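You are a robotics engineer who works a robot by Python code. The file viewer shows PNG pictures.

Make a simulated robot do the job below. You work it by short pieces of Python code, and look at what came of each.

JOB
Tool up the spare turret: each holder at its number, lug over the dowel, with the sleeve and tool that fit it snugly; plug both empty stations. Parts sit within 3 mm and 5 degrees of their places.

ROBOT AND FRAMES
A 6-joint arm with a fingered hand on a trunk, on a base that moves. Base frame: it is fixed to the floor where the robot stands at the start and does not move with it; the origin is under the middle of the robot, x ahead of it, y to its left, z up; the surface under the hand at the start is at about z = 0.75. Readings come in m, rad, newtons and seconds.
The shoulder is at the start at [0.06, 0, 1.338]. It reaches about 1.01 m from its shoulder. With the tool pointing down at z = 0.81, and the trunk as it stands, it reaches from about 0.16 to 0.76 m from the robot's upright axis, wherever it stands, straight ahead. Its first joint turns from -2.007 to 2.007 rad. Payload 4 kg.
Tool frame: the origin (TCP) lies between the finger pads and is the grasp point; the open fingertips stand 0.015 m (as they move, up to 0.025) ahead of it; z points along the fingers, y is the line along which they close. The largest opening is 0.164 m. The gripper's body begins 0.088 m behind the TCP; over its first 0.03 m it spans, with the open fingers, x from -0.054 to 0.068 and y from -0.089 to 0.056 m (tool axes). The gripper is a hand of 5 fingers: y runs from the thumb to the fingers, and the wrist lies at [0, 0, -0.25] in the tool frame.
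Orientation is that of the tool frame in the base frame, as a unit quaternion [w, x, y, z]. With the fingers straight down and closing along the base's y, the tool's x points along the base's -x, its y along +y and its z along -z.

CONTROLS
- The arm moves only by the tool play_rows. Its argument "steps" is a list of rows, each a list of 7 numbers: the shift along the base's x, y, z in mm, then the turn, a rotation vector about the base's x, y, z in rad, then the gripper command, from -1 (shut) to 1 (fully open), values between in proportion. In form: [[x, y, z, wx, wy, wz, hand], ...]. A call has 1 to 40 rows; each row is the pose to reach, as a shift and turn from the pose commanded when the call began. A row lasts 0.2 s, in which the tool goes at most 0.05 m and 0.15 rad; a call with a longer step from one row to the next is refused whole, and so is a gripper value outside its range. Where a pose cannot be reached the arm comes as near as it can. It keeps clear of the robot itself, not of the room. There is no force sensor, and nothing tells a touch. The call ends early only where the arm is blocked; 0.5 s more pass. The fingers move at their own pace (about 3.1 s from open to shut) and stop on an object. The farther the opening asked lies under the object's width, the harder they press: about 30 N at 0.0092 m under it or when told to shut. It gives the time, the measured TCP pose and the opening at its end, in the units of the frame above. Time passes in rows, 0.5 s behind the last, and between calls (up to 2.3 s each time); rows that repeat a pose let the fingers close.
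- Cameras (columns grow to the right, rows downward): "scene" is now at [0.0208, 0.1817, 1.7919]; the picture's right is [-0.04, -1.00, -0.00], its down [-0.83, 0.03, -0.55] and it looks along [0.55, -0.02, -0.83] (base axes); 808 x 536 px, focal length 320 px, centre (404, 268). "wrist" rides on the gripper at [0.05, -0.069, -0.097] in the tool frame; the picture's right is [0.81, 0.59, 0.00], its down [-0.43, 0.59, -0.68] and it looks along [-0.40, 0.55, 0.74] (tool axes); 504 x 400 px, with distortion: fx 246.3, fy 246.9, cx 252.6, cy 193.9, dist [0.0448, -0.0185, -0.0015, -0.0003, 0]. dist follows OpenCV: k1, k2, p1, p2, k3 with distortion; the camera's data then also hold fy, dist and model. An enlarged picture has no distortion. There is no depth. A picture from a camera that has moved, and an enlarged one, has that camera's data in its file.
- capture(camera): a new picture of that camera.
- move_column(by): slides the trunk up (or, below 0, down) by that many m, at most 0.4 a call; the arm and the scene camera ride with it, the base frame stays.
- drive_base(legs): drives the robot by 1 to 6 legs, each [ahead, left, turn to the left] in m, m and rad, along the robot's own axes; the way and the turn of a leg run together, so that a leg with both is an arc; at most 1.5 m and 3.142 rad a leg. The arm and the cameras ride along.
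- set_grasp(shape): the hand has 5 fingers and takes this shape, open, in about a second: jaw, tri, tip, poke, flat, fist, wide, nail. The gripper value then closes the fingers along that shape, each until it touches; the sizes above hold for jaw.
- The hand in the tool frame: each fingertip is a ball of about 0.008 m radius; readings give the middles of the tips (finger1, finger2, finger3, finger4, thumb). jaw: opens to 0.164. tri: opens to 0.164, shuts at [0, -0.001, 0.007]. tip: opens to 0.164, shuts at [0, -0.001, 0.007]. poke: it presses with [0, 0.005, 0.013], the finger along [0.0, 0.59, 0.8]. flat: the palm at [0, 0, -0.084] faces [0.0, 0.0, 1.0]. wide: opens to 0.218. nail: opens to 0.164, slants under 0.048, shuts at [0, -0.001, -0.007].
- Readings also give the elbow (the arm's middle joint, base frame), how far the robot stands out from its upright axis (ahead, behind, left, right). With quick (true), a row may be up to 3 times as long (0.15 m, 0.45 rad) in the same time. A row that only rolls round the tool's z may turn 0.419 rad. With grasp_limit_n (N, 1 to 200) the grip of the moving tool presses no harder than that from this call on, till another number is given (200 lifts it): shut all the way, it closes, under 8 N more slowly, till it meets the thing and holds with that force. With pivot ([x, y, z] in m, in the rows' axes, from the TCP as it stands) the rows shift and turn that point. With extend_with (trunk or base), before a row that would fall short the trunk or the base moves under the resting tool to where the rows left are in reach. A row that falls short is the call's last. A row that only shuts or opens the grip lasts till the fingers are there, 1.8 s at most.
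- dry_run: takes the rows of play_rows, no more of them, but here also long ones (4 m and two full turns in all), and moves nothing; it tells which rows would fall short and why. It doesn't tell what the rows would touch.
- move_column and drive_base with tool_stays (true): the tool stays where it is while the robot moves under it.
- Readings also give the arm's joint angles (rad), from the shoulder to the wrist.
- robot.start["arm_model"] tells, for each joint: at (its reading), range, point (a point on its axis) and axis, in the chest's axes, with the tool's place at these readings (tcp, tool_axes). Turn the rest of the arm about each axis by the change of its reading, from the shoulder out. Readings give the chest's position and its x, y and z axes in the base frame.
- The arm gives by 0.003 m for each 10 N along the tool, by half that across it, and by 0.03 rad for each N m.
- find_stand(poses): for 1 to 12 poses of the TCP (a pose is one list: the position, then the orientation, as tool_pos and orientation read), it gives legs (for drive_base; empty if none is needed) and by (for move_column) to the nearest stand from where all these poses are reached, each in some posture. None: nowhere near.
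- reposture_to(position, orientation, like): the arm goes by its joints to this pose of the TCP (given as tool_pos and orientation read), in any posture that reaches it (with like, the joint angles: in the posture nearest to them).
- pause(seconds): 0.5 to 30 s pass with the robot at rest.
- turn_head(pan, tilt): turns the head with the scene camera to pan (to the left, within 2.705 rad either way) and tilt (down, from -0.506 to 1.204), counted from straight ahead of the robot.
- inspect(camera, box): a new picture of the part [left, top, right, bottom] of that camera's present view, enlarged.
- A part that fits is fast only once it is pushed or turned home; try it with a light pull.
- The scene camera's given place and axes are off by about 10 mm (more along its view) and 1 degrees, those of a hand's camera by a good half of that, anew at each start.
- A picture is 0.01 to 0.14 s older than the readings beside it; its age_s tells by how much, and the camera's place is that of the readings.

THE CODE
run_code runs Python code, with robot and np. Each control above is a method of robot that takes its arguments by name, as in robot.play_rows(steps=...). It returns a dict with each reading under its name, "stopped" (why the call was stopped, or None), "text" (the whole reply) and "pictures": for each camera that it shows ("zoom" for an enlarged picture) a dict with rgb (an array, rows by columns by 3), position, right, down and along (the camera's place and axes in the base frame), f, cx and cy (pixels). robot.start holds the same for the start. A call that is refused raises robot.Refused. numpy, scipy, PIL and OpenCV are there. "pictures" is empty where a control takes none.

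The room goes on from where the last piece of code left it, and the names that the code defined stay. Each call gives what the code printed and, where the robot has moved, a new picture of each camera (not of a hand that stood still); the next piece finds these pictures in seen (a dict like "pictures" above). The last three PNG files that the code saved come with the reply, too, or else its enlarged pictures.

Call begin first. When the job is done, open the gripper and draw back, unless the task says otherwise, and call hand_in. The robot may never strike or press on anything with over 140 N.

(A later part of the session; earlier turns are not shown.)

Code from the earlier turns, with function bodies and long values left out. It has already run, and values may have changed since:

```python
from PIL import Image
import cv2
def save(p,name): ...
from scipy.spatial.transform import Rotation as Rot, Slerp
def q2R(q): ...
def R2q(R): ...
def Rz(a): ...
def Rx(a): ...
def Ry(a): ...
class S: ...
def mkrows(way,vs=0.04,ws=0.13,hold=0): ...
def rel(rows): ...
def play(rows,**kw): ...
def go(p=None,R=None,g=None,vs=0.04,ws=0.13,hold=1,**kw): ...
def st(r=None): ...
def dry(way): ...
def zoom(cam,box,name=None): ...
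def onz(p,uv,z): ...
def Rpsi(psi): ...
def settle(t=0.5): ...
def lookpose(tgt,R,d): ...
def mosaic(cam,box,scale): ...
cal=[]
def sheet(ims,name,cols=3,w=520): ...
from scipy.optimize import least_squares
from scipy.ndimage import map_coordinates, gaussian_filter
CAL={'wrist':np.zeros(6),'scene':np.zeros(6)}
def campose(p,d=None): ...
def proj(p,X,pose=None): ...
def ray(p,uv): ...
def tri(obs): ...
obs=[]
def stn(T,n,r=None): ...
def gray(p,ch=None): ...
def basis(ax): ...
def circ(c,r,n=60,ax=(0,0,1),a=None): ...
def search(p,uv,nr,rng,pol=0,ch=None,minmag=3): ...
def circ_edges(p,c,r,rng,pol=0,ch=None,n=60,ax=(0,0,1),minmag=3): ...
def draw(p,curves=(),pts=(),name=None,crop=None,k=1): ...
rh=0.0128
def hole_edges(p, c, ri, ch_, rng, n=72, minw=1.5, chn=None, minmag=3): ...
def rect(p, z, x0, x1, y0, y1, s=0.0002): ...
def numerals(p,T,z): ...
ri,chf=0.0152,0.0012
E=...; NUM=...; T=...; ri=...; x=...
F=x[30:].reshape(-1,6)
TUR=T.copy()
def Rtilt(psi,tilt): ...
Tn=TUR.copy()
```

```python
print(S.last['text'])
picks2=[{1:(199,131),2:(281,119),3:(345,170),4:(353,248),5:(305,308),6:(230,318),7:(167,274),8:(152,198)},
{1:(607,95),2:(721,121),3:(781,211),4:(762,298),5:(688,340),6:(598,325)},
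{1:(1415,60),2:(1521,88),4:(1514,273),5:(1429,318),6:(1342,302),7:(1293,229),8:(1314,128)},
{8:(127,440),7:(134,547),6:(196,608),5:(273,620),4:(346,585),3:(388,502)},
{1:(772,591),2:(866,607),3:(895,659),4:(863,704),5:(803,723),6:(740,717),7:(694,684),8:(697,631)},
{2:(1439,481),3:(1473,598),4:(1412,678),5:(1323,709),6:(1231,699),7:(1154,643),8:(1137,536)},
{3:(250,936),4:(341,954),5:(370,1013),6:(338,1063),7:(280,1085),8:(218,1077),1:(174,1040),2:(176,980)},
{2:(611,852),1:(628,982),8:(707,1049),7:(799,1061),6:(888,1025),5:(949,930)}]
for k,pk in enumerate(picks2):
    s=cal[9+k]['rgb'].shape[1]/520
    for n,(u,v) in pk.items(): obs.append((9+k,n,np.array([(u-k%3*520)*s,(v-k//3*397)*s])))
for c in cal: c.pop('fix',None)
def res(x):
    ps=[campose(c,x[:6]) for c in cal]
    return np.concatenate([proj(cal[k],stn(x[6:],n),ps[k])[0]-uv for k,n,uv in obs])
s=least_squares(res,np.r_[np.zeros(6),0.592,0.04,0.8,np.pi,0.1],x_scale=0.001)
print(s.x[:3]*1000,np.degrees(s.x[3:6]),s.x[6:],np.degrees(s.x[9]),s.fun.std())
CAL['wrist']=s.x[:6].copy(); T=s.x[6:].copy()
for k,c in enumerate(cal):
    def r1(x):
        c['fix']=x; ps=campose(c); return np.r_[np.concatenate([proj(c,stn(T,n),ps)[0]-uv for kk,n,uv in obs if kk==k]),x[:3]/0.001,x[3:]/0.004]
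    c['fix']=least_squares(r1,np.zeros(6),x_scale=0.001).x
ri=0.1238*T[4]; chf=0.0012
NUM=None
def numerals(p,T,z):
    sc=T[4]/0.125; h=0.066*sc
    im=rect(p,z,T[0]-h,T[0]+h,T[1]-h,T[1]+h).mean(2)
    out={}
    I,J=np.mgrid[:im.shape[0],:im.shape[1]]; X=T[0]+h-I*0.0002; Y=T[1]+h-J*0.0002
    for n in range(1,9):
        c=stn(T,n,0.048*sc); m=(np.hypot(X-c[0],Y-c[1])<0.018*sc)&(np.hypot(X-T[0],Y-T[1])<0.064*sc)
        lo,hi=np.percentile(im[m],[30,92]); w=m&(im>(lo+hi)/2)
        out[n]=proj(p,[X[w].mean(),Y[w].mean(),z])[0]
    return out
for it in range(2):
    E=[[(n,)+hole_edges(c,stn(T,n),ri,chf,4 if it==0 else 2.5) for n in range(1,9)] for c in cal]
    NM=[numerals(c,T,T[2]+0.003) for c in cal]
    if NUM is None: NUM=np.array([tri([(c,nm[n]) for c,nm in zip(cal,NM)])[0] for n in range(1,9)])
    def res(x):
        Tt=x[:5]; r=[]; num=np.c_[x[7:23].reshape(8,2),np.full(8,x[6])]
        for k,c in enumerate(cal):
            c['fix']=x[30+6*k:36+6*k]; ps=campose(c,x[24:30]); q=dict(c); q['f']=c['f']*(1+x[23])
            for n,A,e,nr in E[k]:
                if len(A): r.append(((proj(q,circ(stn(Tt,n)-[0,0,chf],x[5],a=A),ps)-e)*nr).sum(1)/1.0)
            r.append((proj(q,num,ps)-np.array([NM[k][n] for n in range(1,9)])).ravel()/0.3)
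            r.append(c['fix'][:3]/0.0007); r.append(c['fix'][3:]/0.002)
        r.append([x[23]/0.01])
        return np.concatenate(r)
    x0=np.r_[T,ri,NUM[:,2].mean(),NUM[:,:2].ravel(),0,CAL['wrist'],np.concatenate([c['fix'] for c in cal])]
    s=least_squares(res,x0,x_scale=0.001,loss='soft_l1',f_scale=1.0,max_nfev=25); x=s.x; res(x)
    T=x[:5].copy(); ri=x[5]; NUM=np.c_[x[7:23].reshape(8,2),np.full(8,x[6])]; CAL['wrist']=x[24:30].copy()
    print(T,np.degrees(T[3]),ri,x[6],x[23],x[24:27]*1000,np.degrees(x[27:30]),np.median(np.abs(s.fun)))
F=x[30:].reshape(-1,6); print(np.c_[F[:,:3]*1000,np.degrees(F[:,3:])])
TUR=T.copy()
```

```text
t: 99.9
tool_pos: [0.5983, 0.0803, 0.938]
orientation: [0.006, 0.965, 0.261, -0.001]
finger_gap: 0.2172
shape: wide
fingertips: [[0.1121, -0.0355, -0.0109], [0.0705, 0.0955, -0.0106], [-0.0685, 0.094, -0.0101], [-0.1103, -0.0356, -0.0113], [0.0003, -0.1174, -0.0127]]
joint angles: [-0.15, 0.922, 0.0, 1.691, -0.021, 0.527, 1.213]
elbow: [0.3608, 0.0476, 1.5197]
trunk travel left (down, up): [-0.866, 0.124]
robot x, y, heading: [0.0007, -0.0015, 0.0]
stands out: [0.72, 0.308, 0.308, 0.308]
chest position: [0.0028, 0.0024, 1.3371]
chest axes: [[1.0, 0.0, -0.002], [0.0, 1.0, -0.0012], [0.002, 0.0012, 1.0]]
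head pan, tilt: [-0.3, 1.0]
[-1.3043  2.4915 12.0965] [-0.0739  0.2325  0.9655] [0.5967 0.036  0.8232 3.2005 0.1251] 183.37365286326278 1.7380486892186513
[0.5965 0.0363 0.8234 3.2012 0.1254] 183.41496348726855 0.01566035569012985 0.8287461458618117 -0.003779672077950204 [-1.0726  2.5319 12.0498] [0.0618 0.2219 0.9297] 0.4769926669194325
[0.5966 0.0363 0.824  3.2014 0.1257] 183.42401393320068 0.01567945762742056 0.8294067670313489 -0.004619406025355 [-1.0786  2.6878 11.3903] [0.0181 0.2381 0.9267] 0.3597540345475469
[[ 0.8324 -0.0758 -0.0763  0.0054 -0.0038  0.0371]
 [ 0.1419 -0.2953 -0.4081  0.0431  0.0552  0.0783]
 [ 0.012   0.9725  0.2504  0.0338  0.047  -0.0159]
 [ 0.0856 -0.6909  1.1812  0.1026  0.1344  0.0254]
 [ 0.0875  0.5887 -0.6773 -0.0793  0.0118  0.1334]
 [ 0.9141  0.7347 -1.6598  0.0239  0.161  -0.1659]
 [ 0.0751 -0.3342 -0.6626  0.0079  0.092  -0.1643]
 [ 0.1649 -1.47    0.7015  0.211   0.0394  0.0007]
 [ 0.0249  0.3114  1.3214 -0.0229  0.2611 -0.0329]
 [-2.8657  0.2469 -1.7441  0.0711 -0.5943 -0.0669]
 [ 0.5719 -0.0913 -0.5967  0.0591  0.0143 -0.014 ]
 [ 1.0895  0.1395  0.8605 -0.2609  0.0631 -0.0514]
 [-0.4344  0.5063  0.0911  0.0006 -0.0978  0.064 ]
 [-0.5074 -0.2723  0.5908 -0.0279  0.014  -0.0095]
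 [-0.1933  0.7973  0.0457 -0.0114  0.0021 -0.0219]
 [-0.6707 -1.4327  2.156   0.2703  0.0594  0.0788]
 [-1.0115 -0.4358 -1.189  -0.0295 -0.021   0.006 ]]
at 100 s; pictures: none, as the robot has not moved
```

```python
def res2(x):
    r=[]; num=np.c_[x[7:23].reshape(8,2),np.full(8,x[6])]; Tt=np.r_[x[:4],0.125]
    for k,c in enumerate(cal):
        c['fix']=x[30+6*k:36+6*k]; ps=campose(c,x[24:30])
        for n,A,e,nr in E[k]:
            if len(A): r.append(((proj(c,circ(stn(Tt,n)-[0,0,chf],x[5],a=A),ps)-e)*nr).sum(1)/1.0)
        r.append((proj(c,num,ps)-np.array([NM[k][n] for n in range(1,9)])).ravel()/0.3)
        w=0.2 if k==9 else 1
        r.append(w*c['fix'][:3]/0.001); r.append(w*c['fix'][3:]/0.002)
    r.append([x[23]/0.01,(x[4]-0.125)/0.001])
    return np.concatenate(r)
s=least_squares(res2,x,x_scale=0.001,loss='soft_l1',max_nfev=25); x=s.x; res2(x)
TUR=np.r_[x[:4],0.125]; ri=x[5]; NUM=np.c_[x[7:23].reshape(8,2),np.full(8,x[6])]; CAL['wrist']=x[24:30].copy()
print(TUR,ri,x[6],x[24:27]*1000,np.degrees(x[27:30]),np.median(np.abs(s.fun)))
S.p=np.array(S.last['tool_pos'])-[0,0,0.001]; S.R=Rot.from_rotvec(np.radians([-0.5,-0.3,0.25])).as_matrix()@S.R
_play=play
def play(rows,**kw):
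    r=None; S.stopped=False
    while rows:
        ch=rows[:40]; rows=rows[40:]
        r=robot.play_rows(steps=rel(ch),**kw); S.last=r
        extra=[l for l in r['text'].split('\n') if l.split(':')[0] not in KNOWN]
        if extra: print('NOTE',extra)
        if r['stopped'] or any('short' in l for l in extra):
            print('STOPPED',r['stopped']); r=settle(0.5)
            S.p=np.array(r['tool_pos']);S.R=q2R(r['orientation']);S.g=ch[-1][2]; S.stopped=True
            return r
        S.p,S.R,S.g=ch[-1][0].copy(),ch[-1][1].copy(),ch[-1][2]
    return r
KNOWN=set(l.split(':')[0] for l in S.last['text'].split('\n'))|{"joints allow a turn about the tool's z of"}
RC=np.array([0.53,-0.30,0.80])
sv=[]
go([0.58,0.0,1.03],Rpsi(-60))
for psi,tilt,d in [(-60,30,0.33),(-60,0,0.36),(10,0,0.36),(-130,0,0.36),(-200,0,0.36)]:
    R=Rtilt(psi,tilt); p=lookpose(RC,R,d); print(p)
    go(p,R,ws=0.14); 
    if S.stopped: break
    settle(1.0); st(); sv.append(mosaic('wrist',[40,0,470,330],3))
save(sv[0],'z0.png'); sheet(sv[1:],'z1.png',2,900)
```

```text
[0.5966 0.0364 0.8243 3.2003 0.125 ] 0.015596879639282859 0.8296751183710178 [-0.8829  2.7584 11.5787] [-0.0156  0.1978  0.9683] 0.37265058289658104
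[ 0.4837 -0.2952  0.9955]
t 106.8 pos [0.4873, -0.2946, 0.995] err mm [ 3.5616  0.6082 -0.4892] rot deg [-0.4541  0.2933 -0.3321] gap 0.2172 q [0.51, 1.045, 0.0, 1.344, -0.213, 1.248, -0.908]
[ 0.3725 -0.2835  0.9681]
t 109.4 pos [0.3737, -0.2812, 0.9699] err mm [1.1519 2.2854 1.76  ] rot deg [-0.2977  0.1719 -0.2572] gap 0.2172 q [0.73, 0.672, 0.0, 2.136, -0.016, 0.33, -1.234]
[ 0.4606 -0.4423  0.9681]
t 112.9 pos [0.461, -0.4416, 0.9687] err mm [0.3704 0.708  0.56  ] rot deg [-0.3626  0.1984 -0.3585] gap 0.2172 q [0.833, 0.951, 0.0, 1.51, -0.009, 0.679, -2.566]
[ 0.4917 -0.1464  0.9681]
t 118.5 pos [0.4923, -0.1457, 0.9706] err mm [0.633  0.6953 2.46  ] rot deg [ 0.2147  0.353  -0.2016] gap 0.2172 q [0.326, 0.719, 0.0, 2.018, 0.005, 0.41, 0.37]
[ 0.6612 -0.2114  0.9681]
t 121.9 pos [0.661, -0.2106, 0.9697] err mm [-0.2305  0.8428  1.56  ] rot deg [ 0.093  -0.1328 -0.1687] gap 0.2172 q [0.34, 1.042, 0.0, 1.325, 0.009, 0.773, 1.578]
at 122 s; pictures: scene, wrist, z0.png, z1.png
```

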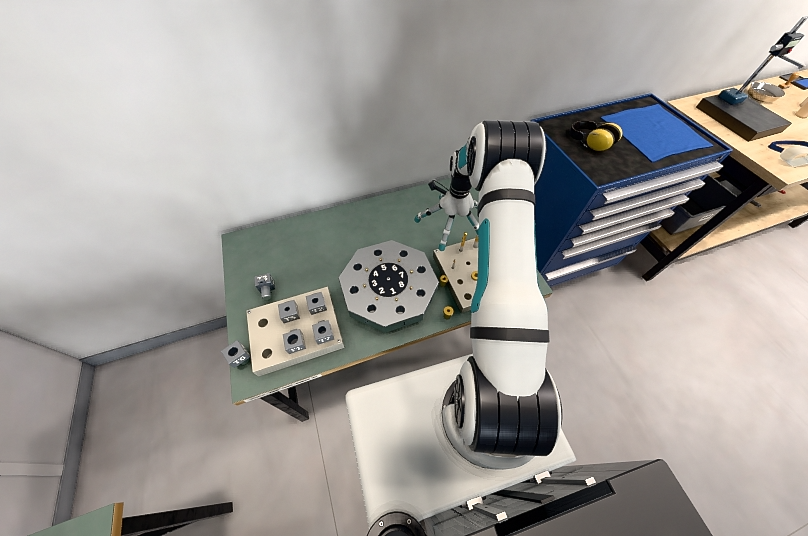

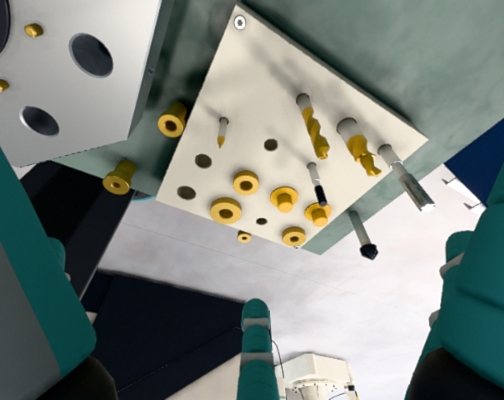

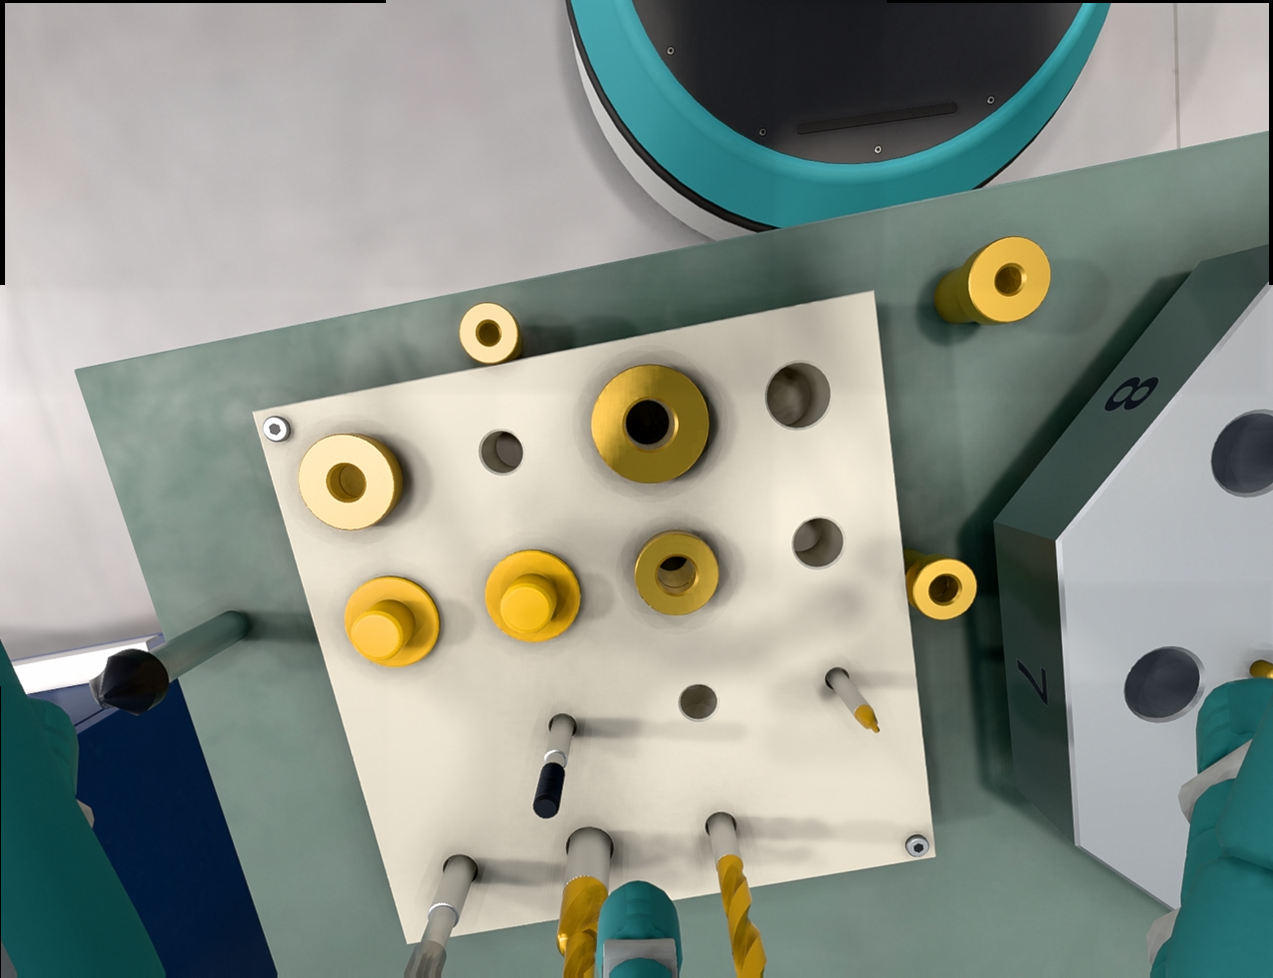

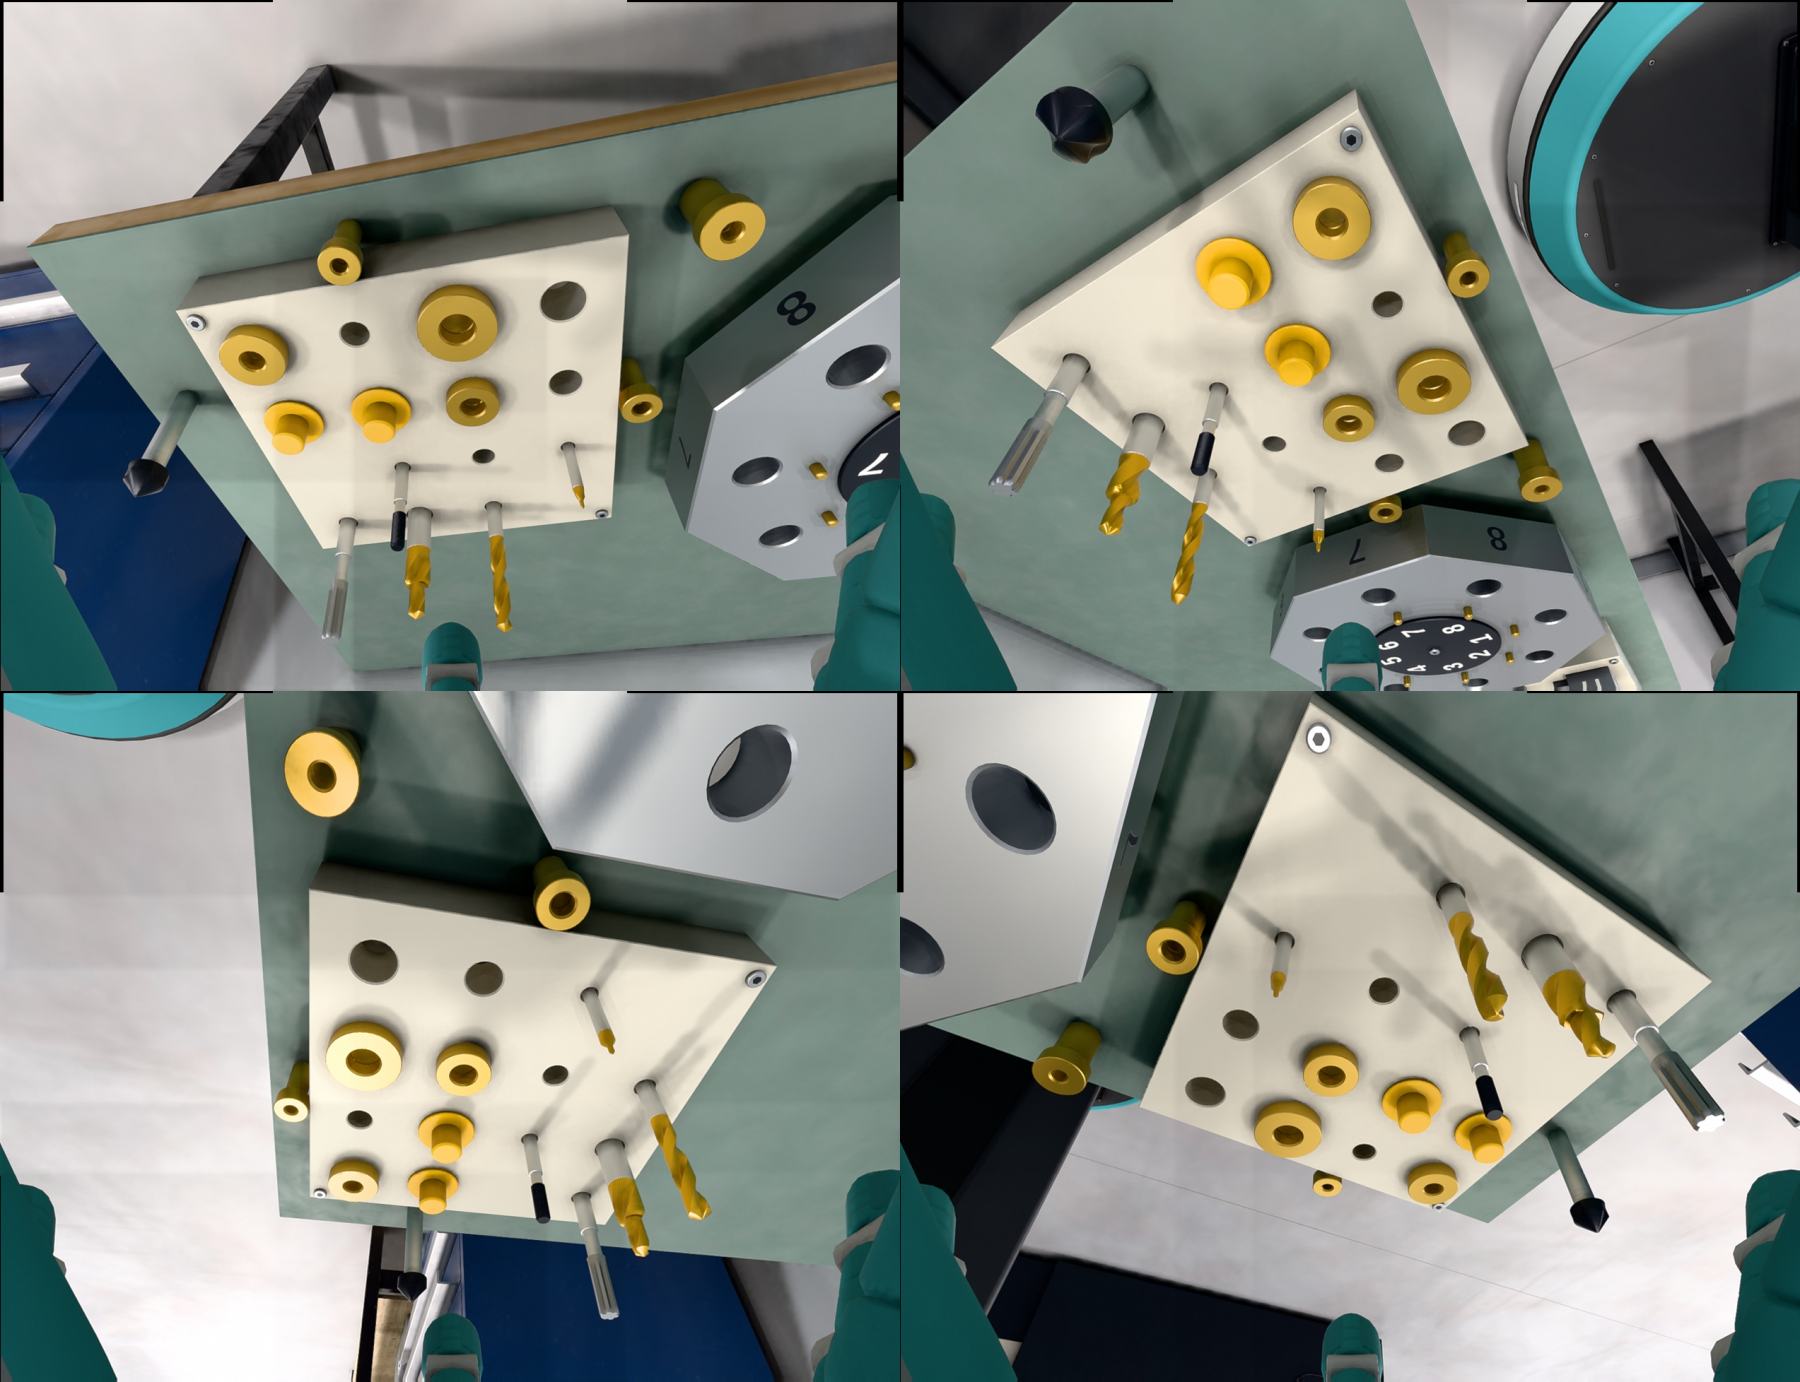

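```python
pk=[dict(sA=(1009,280),sB=(945,589),sC=(489,333),sD=(649,424),sE=(347,483),sF=(676,574),p1=(526,605),p2=(376,635),hA=(797,396),hB=(818,543),hC=(501,452),h6=(698,702),sc1=(275,429),sc2=(917,846),cFR=(253,412),cFL=(874,291),cBL=(935,857),cBR=(408,943),t1b=(837,681),t2b=(563,727),t3b=(720,826),t4b=(589,848),t5b=(460,870),t1t=(877,731),t2t=(546,804),tab=(76,370),t6b=(234,627)),
dict(sA=(733,232),sB=(642,409),sC=(339,266),sD=(457,329),sE=(252,361),sF=(472,407),p1=(380,429),p2=(288,441),hA=(563,301),hB=(565,382),hC=(354,334),h6=(483,456),sc1=(196,323),sc2=(602,514),cFR=(177,312),cFL=(628,235),cBL=(611,517),cBR=(323,548),t1b=(568,448),t2b=(402,469),t3b=(493,507),t4b=(420,516),t5b=(348,523),t1t=(582,507),t2t=(398,545),t3t=(505,631),t4t=(417,617),t5t=(331,635),t6t=(135,495),tab=(30,245),t6b=(187,399)),
dict(sA=(1542,488),sB=(1385,511),sC=(1469,279),sD=(1434,388),sE=(1331,222),sF=(1349,423),p1=(1297,372),p2=(1231,291),hA=(1466,433),hB=(1389,463),hC=(1387,304),h6=(1274,443),sc1=(1351,139),sc2=(1250,541),cFL=(1528,446),cBR=(992,347),t1b=(1319,492),t2b=(1218,389),t4b=(1147,423),t5b=(1076,364),t1t=(1318,551),t2t=(1200,468),t3t=(1179,603),t4t=(1109,532),t5t=(1002,488),t6t=(1062,125),t6b=(1130,84)),
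dict(sA=(321,775),sB=(563,904),sC=(291,1110),sD=(363,1062),sE=(352,1186),sF=(463,1074),p1=(447,1152),p2=(433,1205),hA=(373,961),hB=(484,978),hC=(358,1119),h6=(555,1075),sc1=(320,1194),sc2=(756,979),cFL=(310,888),cBL=(776,966),t1b=(589,995),t2b=(529,1140),t3b=(645,1087),t4b=(609,1148),t5b=(581,1198),t1t=(612,1053),t2t=(543,1218),t3t=(706,1218),t4t=(643,1256),t5t=(609,1315),tab=(280,1217)),
dict(sA=(1059,1076),sB=(1172,951),sC=(1327,1187),sD=(1287,1135),sE=(1433,1188),sF=(1330,1076),p1=(1415,1120),p2=(1489,1152),hA=(1205,1091),hB=(1241,1024),hC=(1364,1151),h6=(1383,990),sc2=(1319,739),cFL=(1141,1106),cBR=(1711,982),t1b=(1284,940),t2b=(1468,1035),t3b=(1450,895),t4b=(1542,951),t5b=(1621,1001),t1t=(1276,997),t2t=(1494,1114),t3t=(1499,1017),t4t=(1607,1055),t5t=(1712,1124),t6t=(1597,1232),tab=(1488,1223))]
def bundle(views,ob,sp=0.001,sr=0.002):
    names=sorted({n for k,n,uv in ob if sum(o[1]==n for o in ob)>1}); ob=[o for o in ob if o[1] in names]
    for v in views: v.pop('fix',None)
    X=np.array([tri([(views[k],uv) for k,n,uv in ob if n==nm])[0] for nm in names]); nv=len(views)
    idx=[([names.index(n) for kk,n,uv in ob if kk==k],np.array([uv for kk,n,uv in ob if kk==k])) for k in range(nv)]
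    def rs(x):
        P=x[6*nv:].reshape(-1,3); r=[]
        for k,v in enumerate(views):
            v['fix']=x[6*k:6*k+6]; r+=[(proj(v,P[idx[k][0]])-idx[k][1]).ravel(),v['fix'][:3]/sp,v['fix'][3:]/sr]
        return np.concatenate(r)
    s=least_squares(rs,np.r_[np.zeros(6*nv),X.ravel()],x_scale=0.001,loss='soft_l1'); rs(s.x)
    P=dict(zip(names,s.x[6*nv:].reshape(-1,3)))
    for nm in names: print(nm,P[nm],np.round([np.linalg.norm(proj(views[k],P[nm])[0]-uv) for k,n,uv in ob if n==nm],1))
    return P
ob=[]
for k,d in enumerate(pk):
    s_=sv[k]['rgb'].shape[1]/900
    for n,(u,v) in d.items(): ob.append((k,n,np.array([u,v],float) if k==0 else np.array([u-(k-1)%2*900,v-(k-1)//2*691])*s_))
PR=bundle(sv,ob)
print([np.round(v['fix']*1000,1) for v in sv])
```

```text
cBL [ 0.696  -0.1722  0.7914] [0.5 0.2 0.3]
cBR [ 0.7109 -0.435   0.7913] [1.3 0.3 0.7 0.6]
cFL [ 0.4333 -0.1872  0.7908] [0.6 0.6 1.6 0.9 3.3]
cFR [ 0.4486 -0.45    0.792 ] [0.2 0.2]
h6 [ 0.6024 -0.2777  0.7904] [0.5 0.5 0.6 0.4 1.2]
hA [ 0.4709 -0.2211  0.7901] [0.9 0.4 0.4 0.6 0.2]
hB [ 0.535  -0.2174  0.7903] [0.4 0.4 0.6 0.1 0.6]
hC [ 0.4783 -0.3493  0.7902] [0.  1.  0.6 2.  0.8]
p1 [ 0.5422 -0.3448  0.8124] [2.6 1.3 1.5 1.8 1.5]
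p2 [ 0.5459 -0.4092  0.8129] [1.5 2.  2.5 1.1 0.6]
sA [ 0.4361 -0.1341  0.7947] [0.4 2.  1.8 0.1 0.6]
sB [ 0.5619 -0.1644  0.7949] [0.6 1.  2.7 0.1 0.1]
sC [ 0.4299 -0.3456  0.7947] [0.4 0.8 0.5 0.8 0.5]
sD [ 0.4743 -0.2849  0.8026] [0.7 0.3 0.7 0.2 1.2]
sE [ 0.4823 -0.4133  0.8019] [0.9 1.5 0.4 1.5 1.2]
sF [ 0.5382 -0.2812  0.8024] [0.2 0.9 0.4 0.5 1.2]
sc1 [ 0.4568 -0.4416  0.7932] [0.5 0.1 0.2 0.4]
sc2 [ 0.6877 -0.1814  0.7937] [0.2 0.8 0.3 0.8 0.5]
t1b [ 0.5993 -0.2133  0.7924] [1.1 0.4 0.4 2.  1. ]
t1t [ 0.5985 -0.2138  0.8478] [0.7 1.  0.2 0.2 0.4]
t2b [ 0.6062 -0.3415  0.792 ] [1.1 2.1 1.3 0.5 2.7]
t2t [ 0.6056 -0.3413  0.8617] [0.8 0.9 0.7 0.9 1.1]
t3b [ 0.6668 -0.2736  0.7912] [0.7 1.4 0.4 1.7]
t3t [ 0.6658 -0.2739  0.8987] [0.6 1.5 6.4 4.1]
t4b [ 0.6708 -0.3378  0.7906] [0.1 2.8 1.7 1.2 1.9]
t4t [ 0.6701 -0.3385  0.8826] [2.6 2.7 1.  2. ]
t5b [ 0.6739 -0.4015  0.7917] [0.1 0.9 1.  0.3 1.1]
t5t [ 0.6736 -0.4023  0.893 ] [5.6 0.4 1.1 1.3]
t6b [ 0.5499 -0.5053  0.751 ] [1.4 2.7 1.1]
t6t [ 0.5461 -0.5082  0.8442] [7.4 1.4 0.9]
tab [ 0.4165 -0.5499  0.7481] [0.5 4.5 1.  0.9]
[array([-0. , -0.3, -0. , -0.7,  0.1, -0.7]), array([-0.6,  0.1,  0. , -0.1, -0.1, -1.5]), array([ 1.4,  0.2,  0.4,  2.3, -0.5,  1.2]), array([-0.5, -1.1,  0.1,  1. , -1.1, -0.9]), array([ 0.2,  1. , -0.6, -1.5,  0.9,  0. ])]
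at 122 s; pictures: none, as the robot has not moved
```

```python
def crop_at(p,c,half,size=300,curves=()):
    uv=proj(p,c)[0]; C,Rc=campose(p); h=half*p['f']/((np.array(c)-C)@Rc[:,2])
    s=size/(2*h); M=np.array([[s,0,size/2-s*uv[0]],[0,s,size/2-s*uv[1]]])
    q=dict(p); q.pop('g',None);q.pop('gc',None);q.pop('gy',None)
    q['rgb']=cv2.warpAffine(np.asarray(p['rgb']).astype(np.uint8),M,(size,size),flags=cv2.INTER_CUBIC); q['f']=p['f']*s;q['cx']=p['cx']*s+M[0,2];q['cy']=p['cy']*s+M[1,2]
    return q
# top views of each sleeve, rectified to its top plane, 0.1 mm per px, with rings every 2 mm of diameter as ticks
ims=[]
for n in ['sA','sB','sC','sD','sE','sF','hA','hB','hC','h6','p1']:
    c=PR[n]; z=c[2] if n[0]!='p' else 0.7935
    im=rect(sv[0],z,c[0]-0.028,c[0]+0.028,c[1]-0.028,c[1]+0.028,0.000125)[:448,:448].copy()
    for d in range(-26,27):
        cv2.line(im,(224+d*8,224),(224+d*8,224+(10 if d%5==0 else 4)),(255,0,0),1)
    cv2.putText(im,n,(5,20),0,0.7,(255,0,0),2); ims.append(im)
sheet(ims,'z0.png',4,448)
def radial(p,c,r0,r1,n=90):
    rs=np.arange(r0,r1,0.00005); a=np.asarray(p['rgb']).astype(np.float32); out=[]
    for r in rs:
        uv=proj(p,circ(c,r,n)); out.append([map_coordinates(a[...,k],[uv[:,1],uv[:,0]],order=1) for k in range(3)])
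    g=np.sqrt((np.gradient(gaussian_filter(np.array(out),(2,0,0)),axis=0)**2).sum(1)); g=np.median(g,1)
    from scipy.signal import find_peaks
    i,_=find_peaks(g,height=g.max()*0.12,prominence=g.max()*0.08); return [(round(2000*rs[j],1),round(float(g[j]),1)) for j in i]
for n in ['sA','sB','sC','sD','sE','sF','hA','hB','hC','h6']:
    print(n,radial(sv[0],PR[n],0.002,0.026))
```

```text
sA [(np.float64(10.4), 4.6), (np.float64(12.5), 10.8), (np.float64(32.5), 9.5)]
sB [(np.float64(11.7), 3.4), (np.float64(14.7), 13.0), (np.float64(27.2), 12.3)]
sC [(np.float64(8.3), 4.9), (np.float64(10.9), 15.9), (np.float64(23.2), 14.9)]
sD [(np.float64(20.4), 3.8), (np.float64(23.0), 2.8), (np.float64(48.1), 6.2)]
sE [(np.float64(14.0), 2.3), (np.float64(16.5), 14.2), (np.float64(39.4), 9.8)]
sF [(np.float64(16.2), 3.4), (np.float64(18.5), 2.4), (np.float64(36.1), 4.5)]
hA [(np.float64(26.7), 10.4), (np.float64(28.7), 3.8)]
hB [(np.float64(21.6), 8.9)]
hC [(np.float64(18.0), 10.9), (np.float64(20.0), 5.7)]
h6 [(np.float64(17.3), 11.5)]
at 122 s; pictures: z0.png
```

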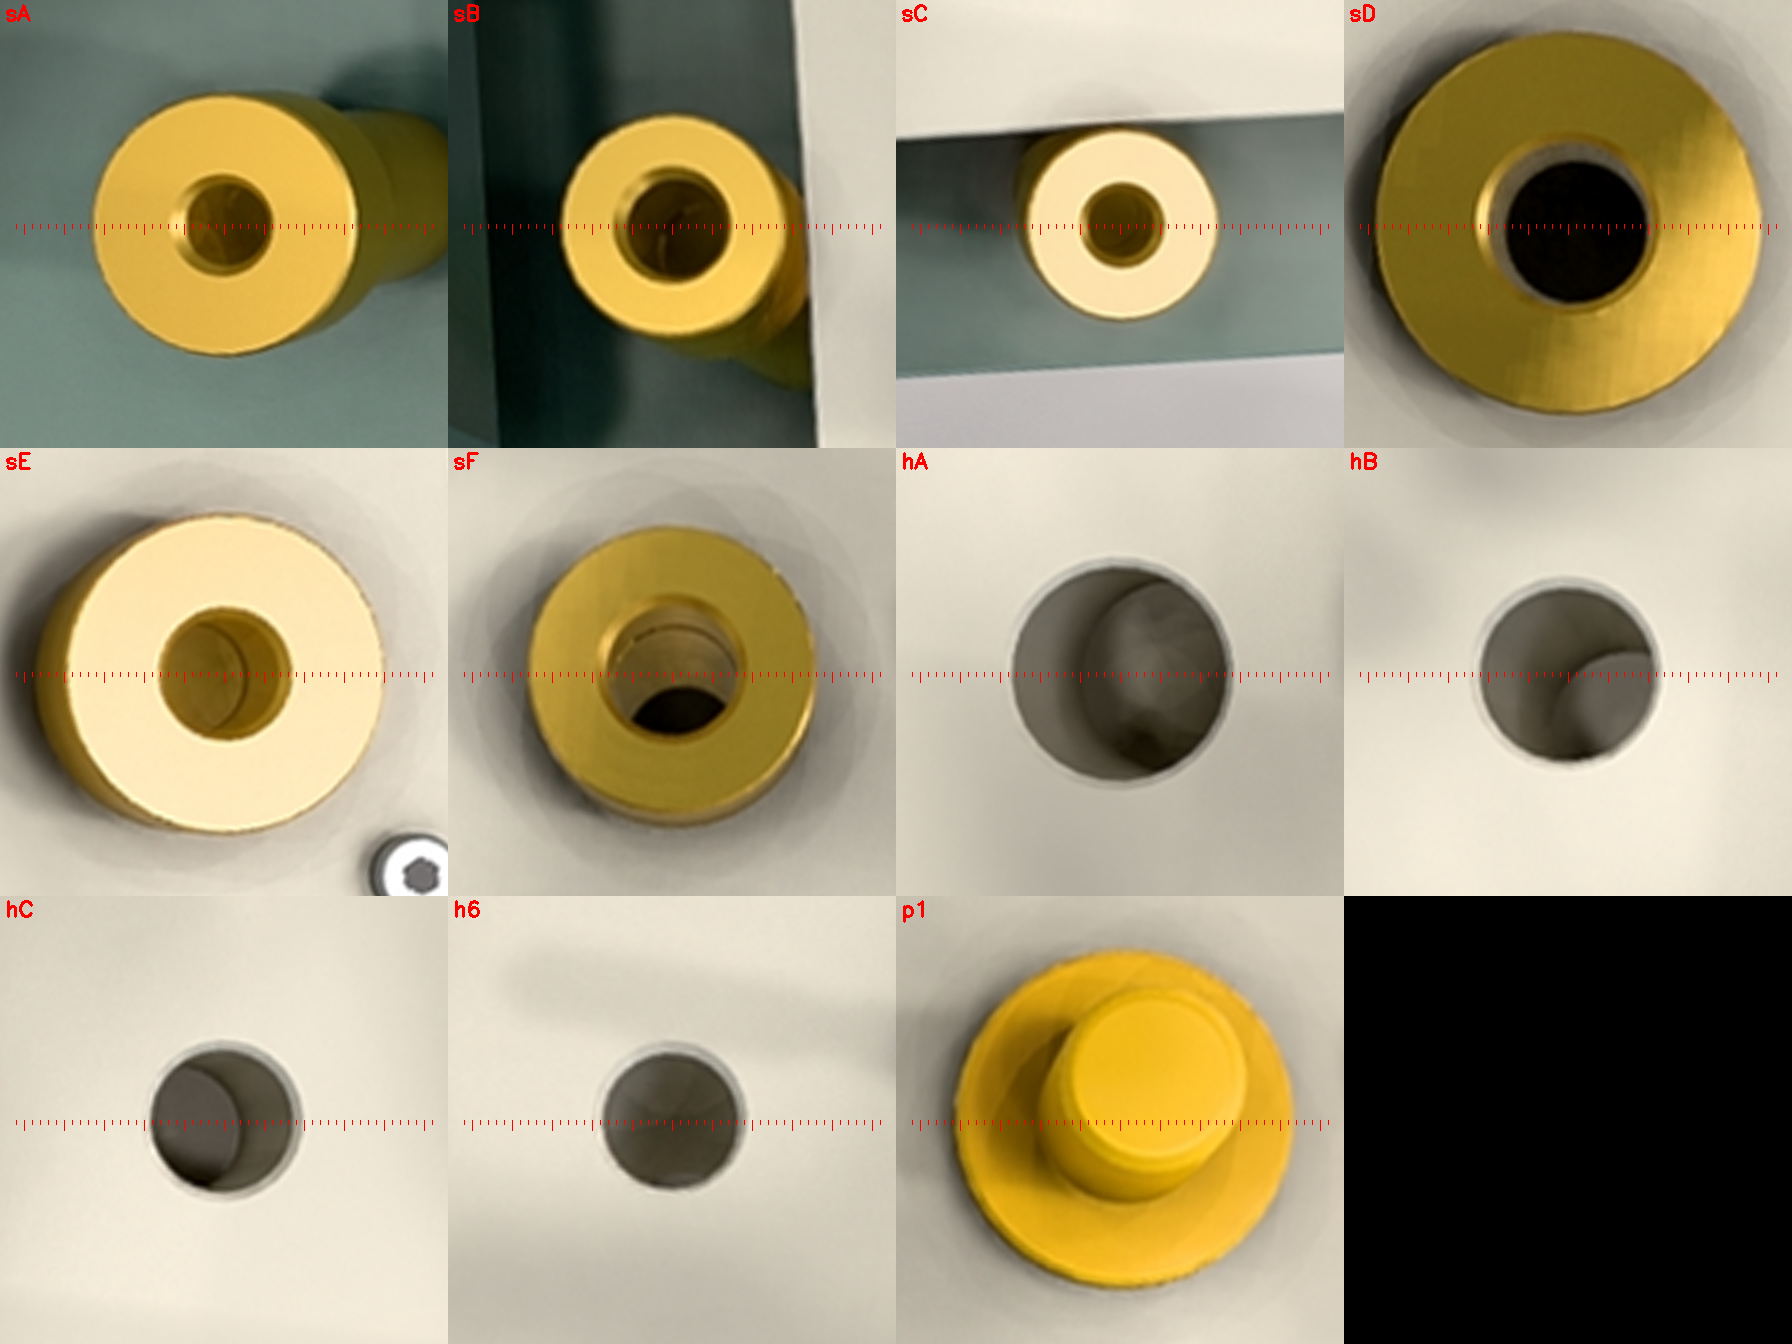

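```python
def width_at(p,c,zs,rmax=0.014,ax=(0,0,1)):
    # profile across a vertical cylinder, averaged over heights zs
    C,Rc=campose(p); d=np.array(c)-C; u=np.cross(ax,d); u/=np.linalg.norm(u)
    ts=np.arange(-rmax,rmax,0.00005); a=np.asarray(p['rgb']).astype(np.float32); out=[]
    for z in zs:
        uv=proj(p,np.array([c[0],c[1],z])+np.outer(ts,u)); out.append(np.array([map_coordinates(a[...,k],[uv[:,1],uv[:,0]],order=1) for k in range(3)]).T)
    return ts,np.array(out)
ims=[]
for n,k in [('t1b',1),('t2b',2),('t3b',4),('t5b',2),('t6b',2),('t4b',4)]:
    c=PR[n]; ts,im=width_at(sv[k],c,np.arange(c[2]+0.115,c[2]-0.012,-0.0001),0.016)
    im=im[:,::2].clip(0,255).astype(np.uint8).copy()
    for y in range(50,1270,100):
        for d in range(-15,16): cv2.line(im,(160+d*10,y),(160+d*10,y+(10 if d%5==0 else 4)),(255,0,0),1)
    cv2.putText(im,n,(5,20),0,0.7,(255,0,0),2); ims.append(im)
sheet(ims,'z0.png',6,320)
HC=np.array([0.56,0.42,0.81]); hv=[]
go([0.55,0.0,1.0],Rpsi(-90))
for psi,tilt,d in [(-20,0,0.36),(-20,25,0.33),(-70,0,0.36),(35,0,0.36)]:
    R=Rtilt(psi,tilt); p=lookpose(HC,R,d); print(p)
    go(p,R,ws=0.14); 
    if S.stopped: break
    settle(1.0); st(); hv.append(mosaic('wrist',[20,0,490,330],3))
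save(hv[1],'z1.png'); sheet([hv[0]]+hv[2:],'z2.png',2,900)
```

```text
[0.4288 0.3314 0.9781]
t 128.8 pos [0.4299, 0.3313, 0.9785] err mm [ 1.1305 -0.1428  0.36  ] rot deg [-0.3387  0.0597 -0.2816] gap 0.2172 q [-0.73, 0.75, 0.0, 1.899, -0.007, 0.494, -0.48]
[0.5075 0.3845 1.0007]
t 131.9 pos [0.5083, 0.3847, 1.0038] err mm [0.8017 0.1868 3.1082] rot deg [-0.3501 -0.0488 -0.1087] gap 0.2172 q [-0.691, 1.182, 0.0, 1.009, 0.04, 1.386, -0.541]
[0.4078 0.4636 0.9781]
t 134.9 pos [0.4079, 0.4638, 0.9802] err mm [0.0921 0.1951 2.06  ] rot deg [-0.1877  0.1314 -0.0497] gap 0.2172 q [-0.925, 0.894, 0.0, 1.59, 0.002, 0.66, 0.574]
[0.5573 0.2617 0.9781]
t 139.3 pos [0.5581, 0.259, 0.9785] err mm [ 0.8289 -2.708   0.36  ] rot deg [-0.1437  0.0748 -0.4492] gap 0.2172 q [-0.478, 0.864, 0.0, 1.66, -0.002, 0.62, -1.695]
at 139 s; pictures: scene, wrist, z0.png, z1.png, z2.png
```

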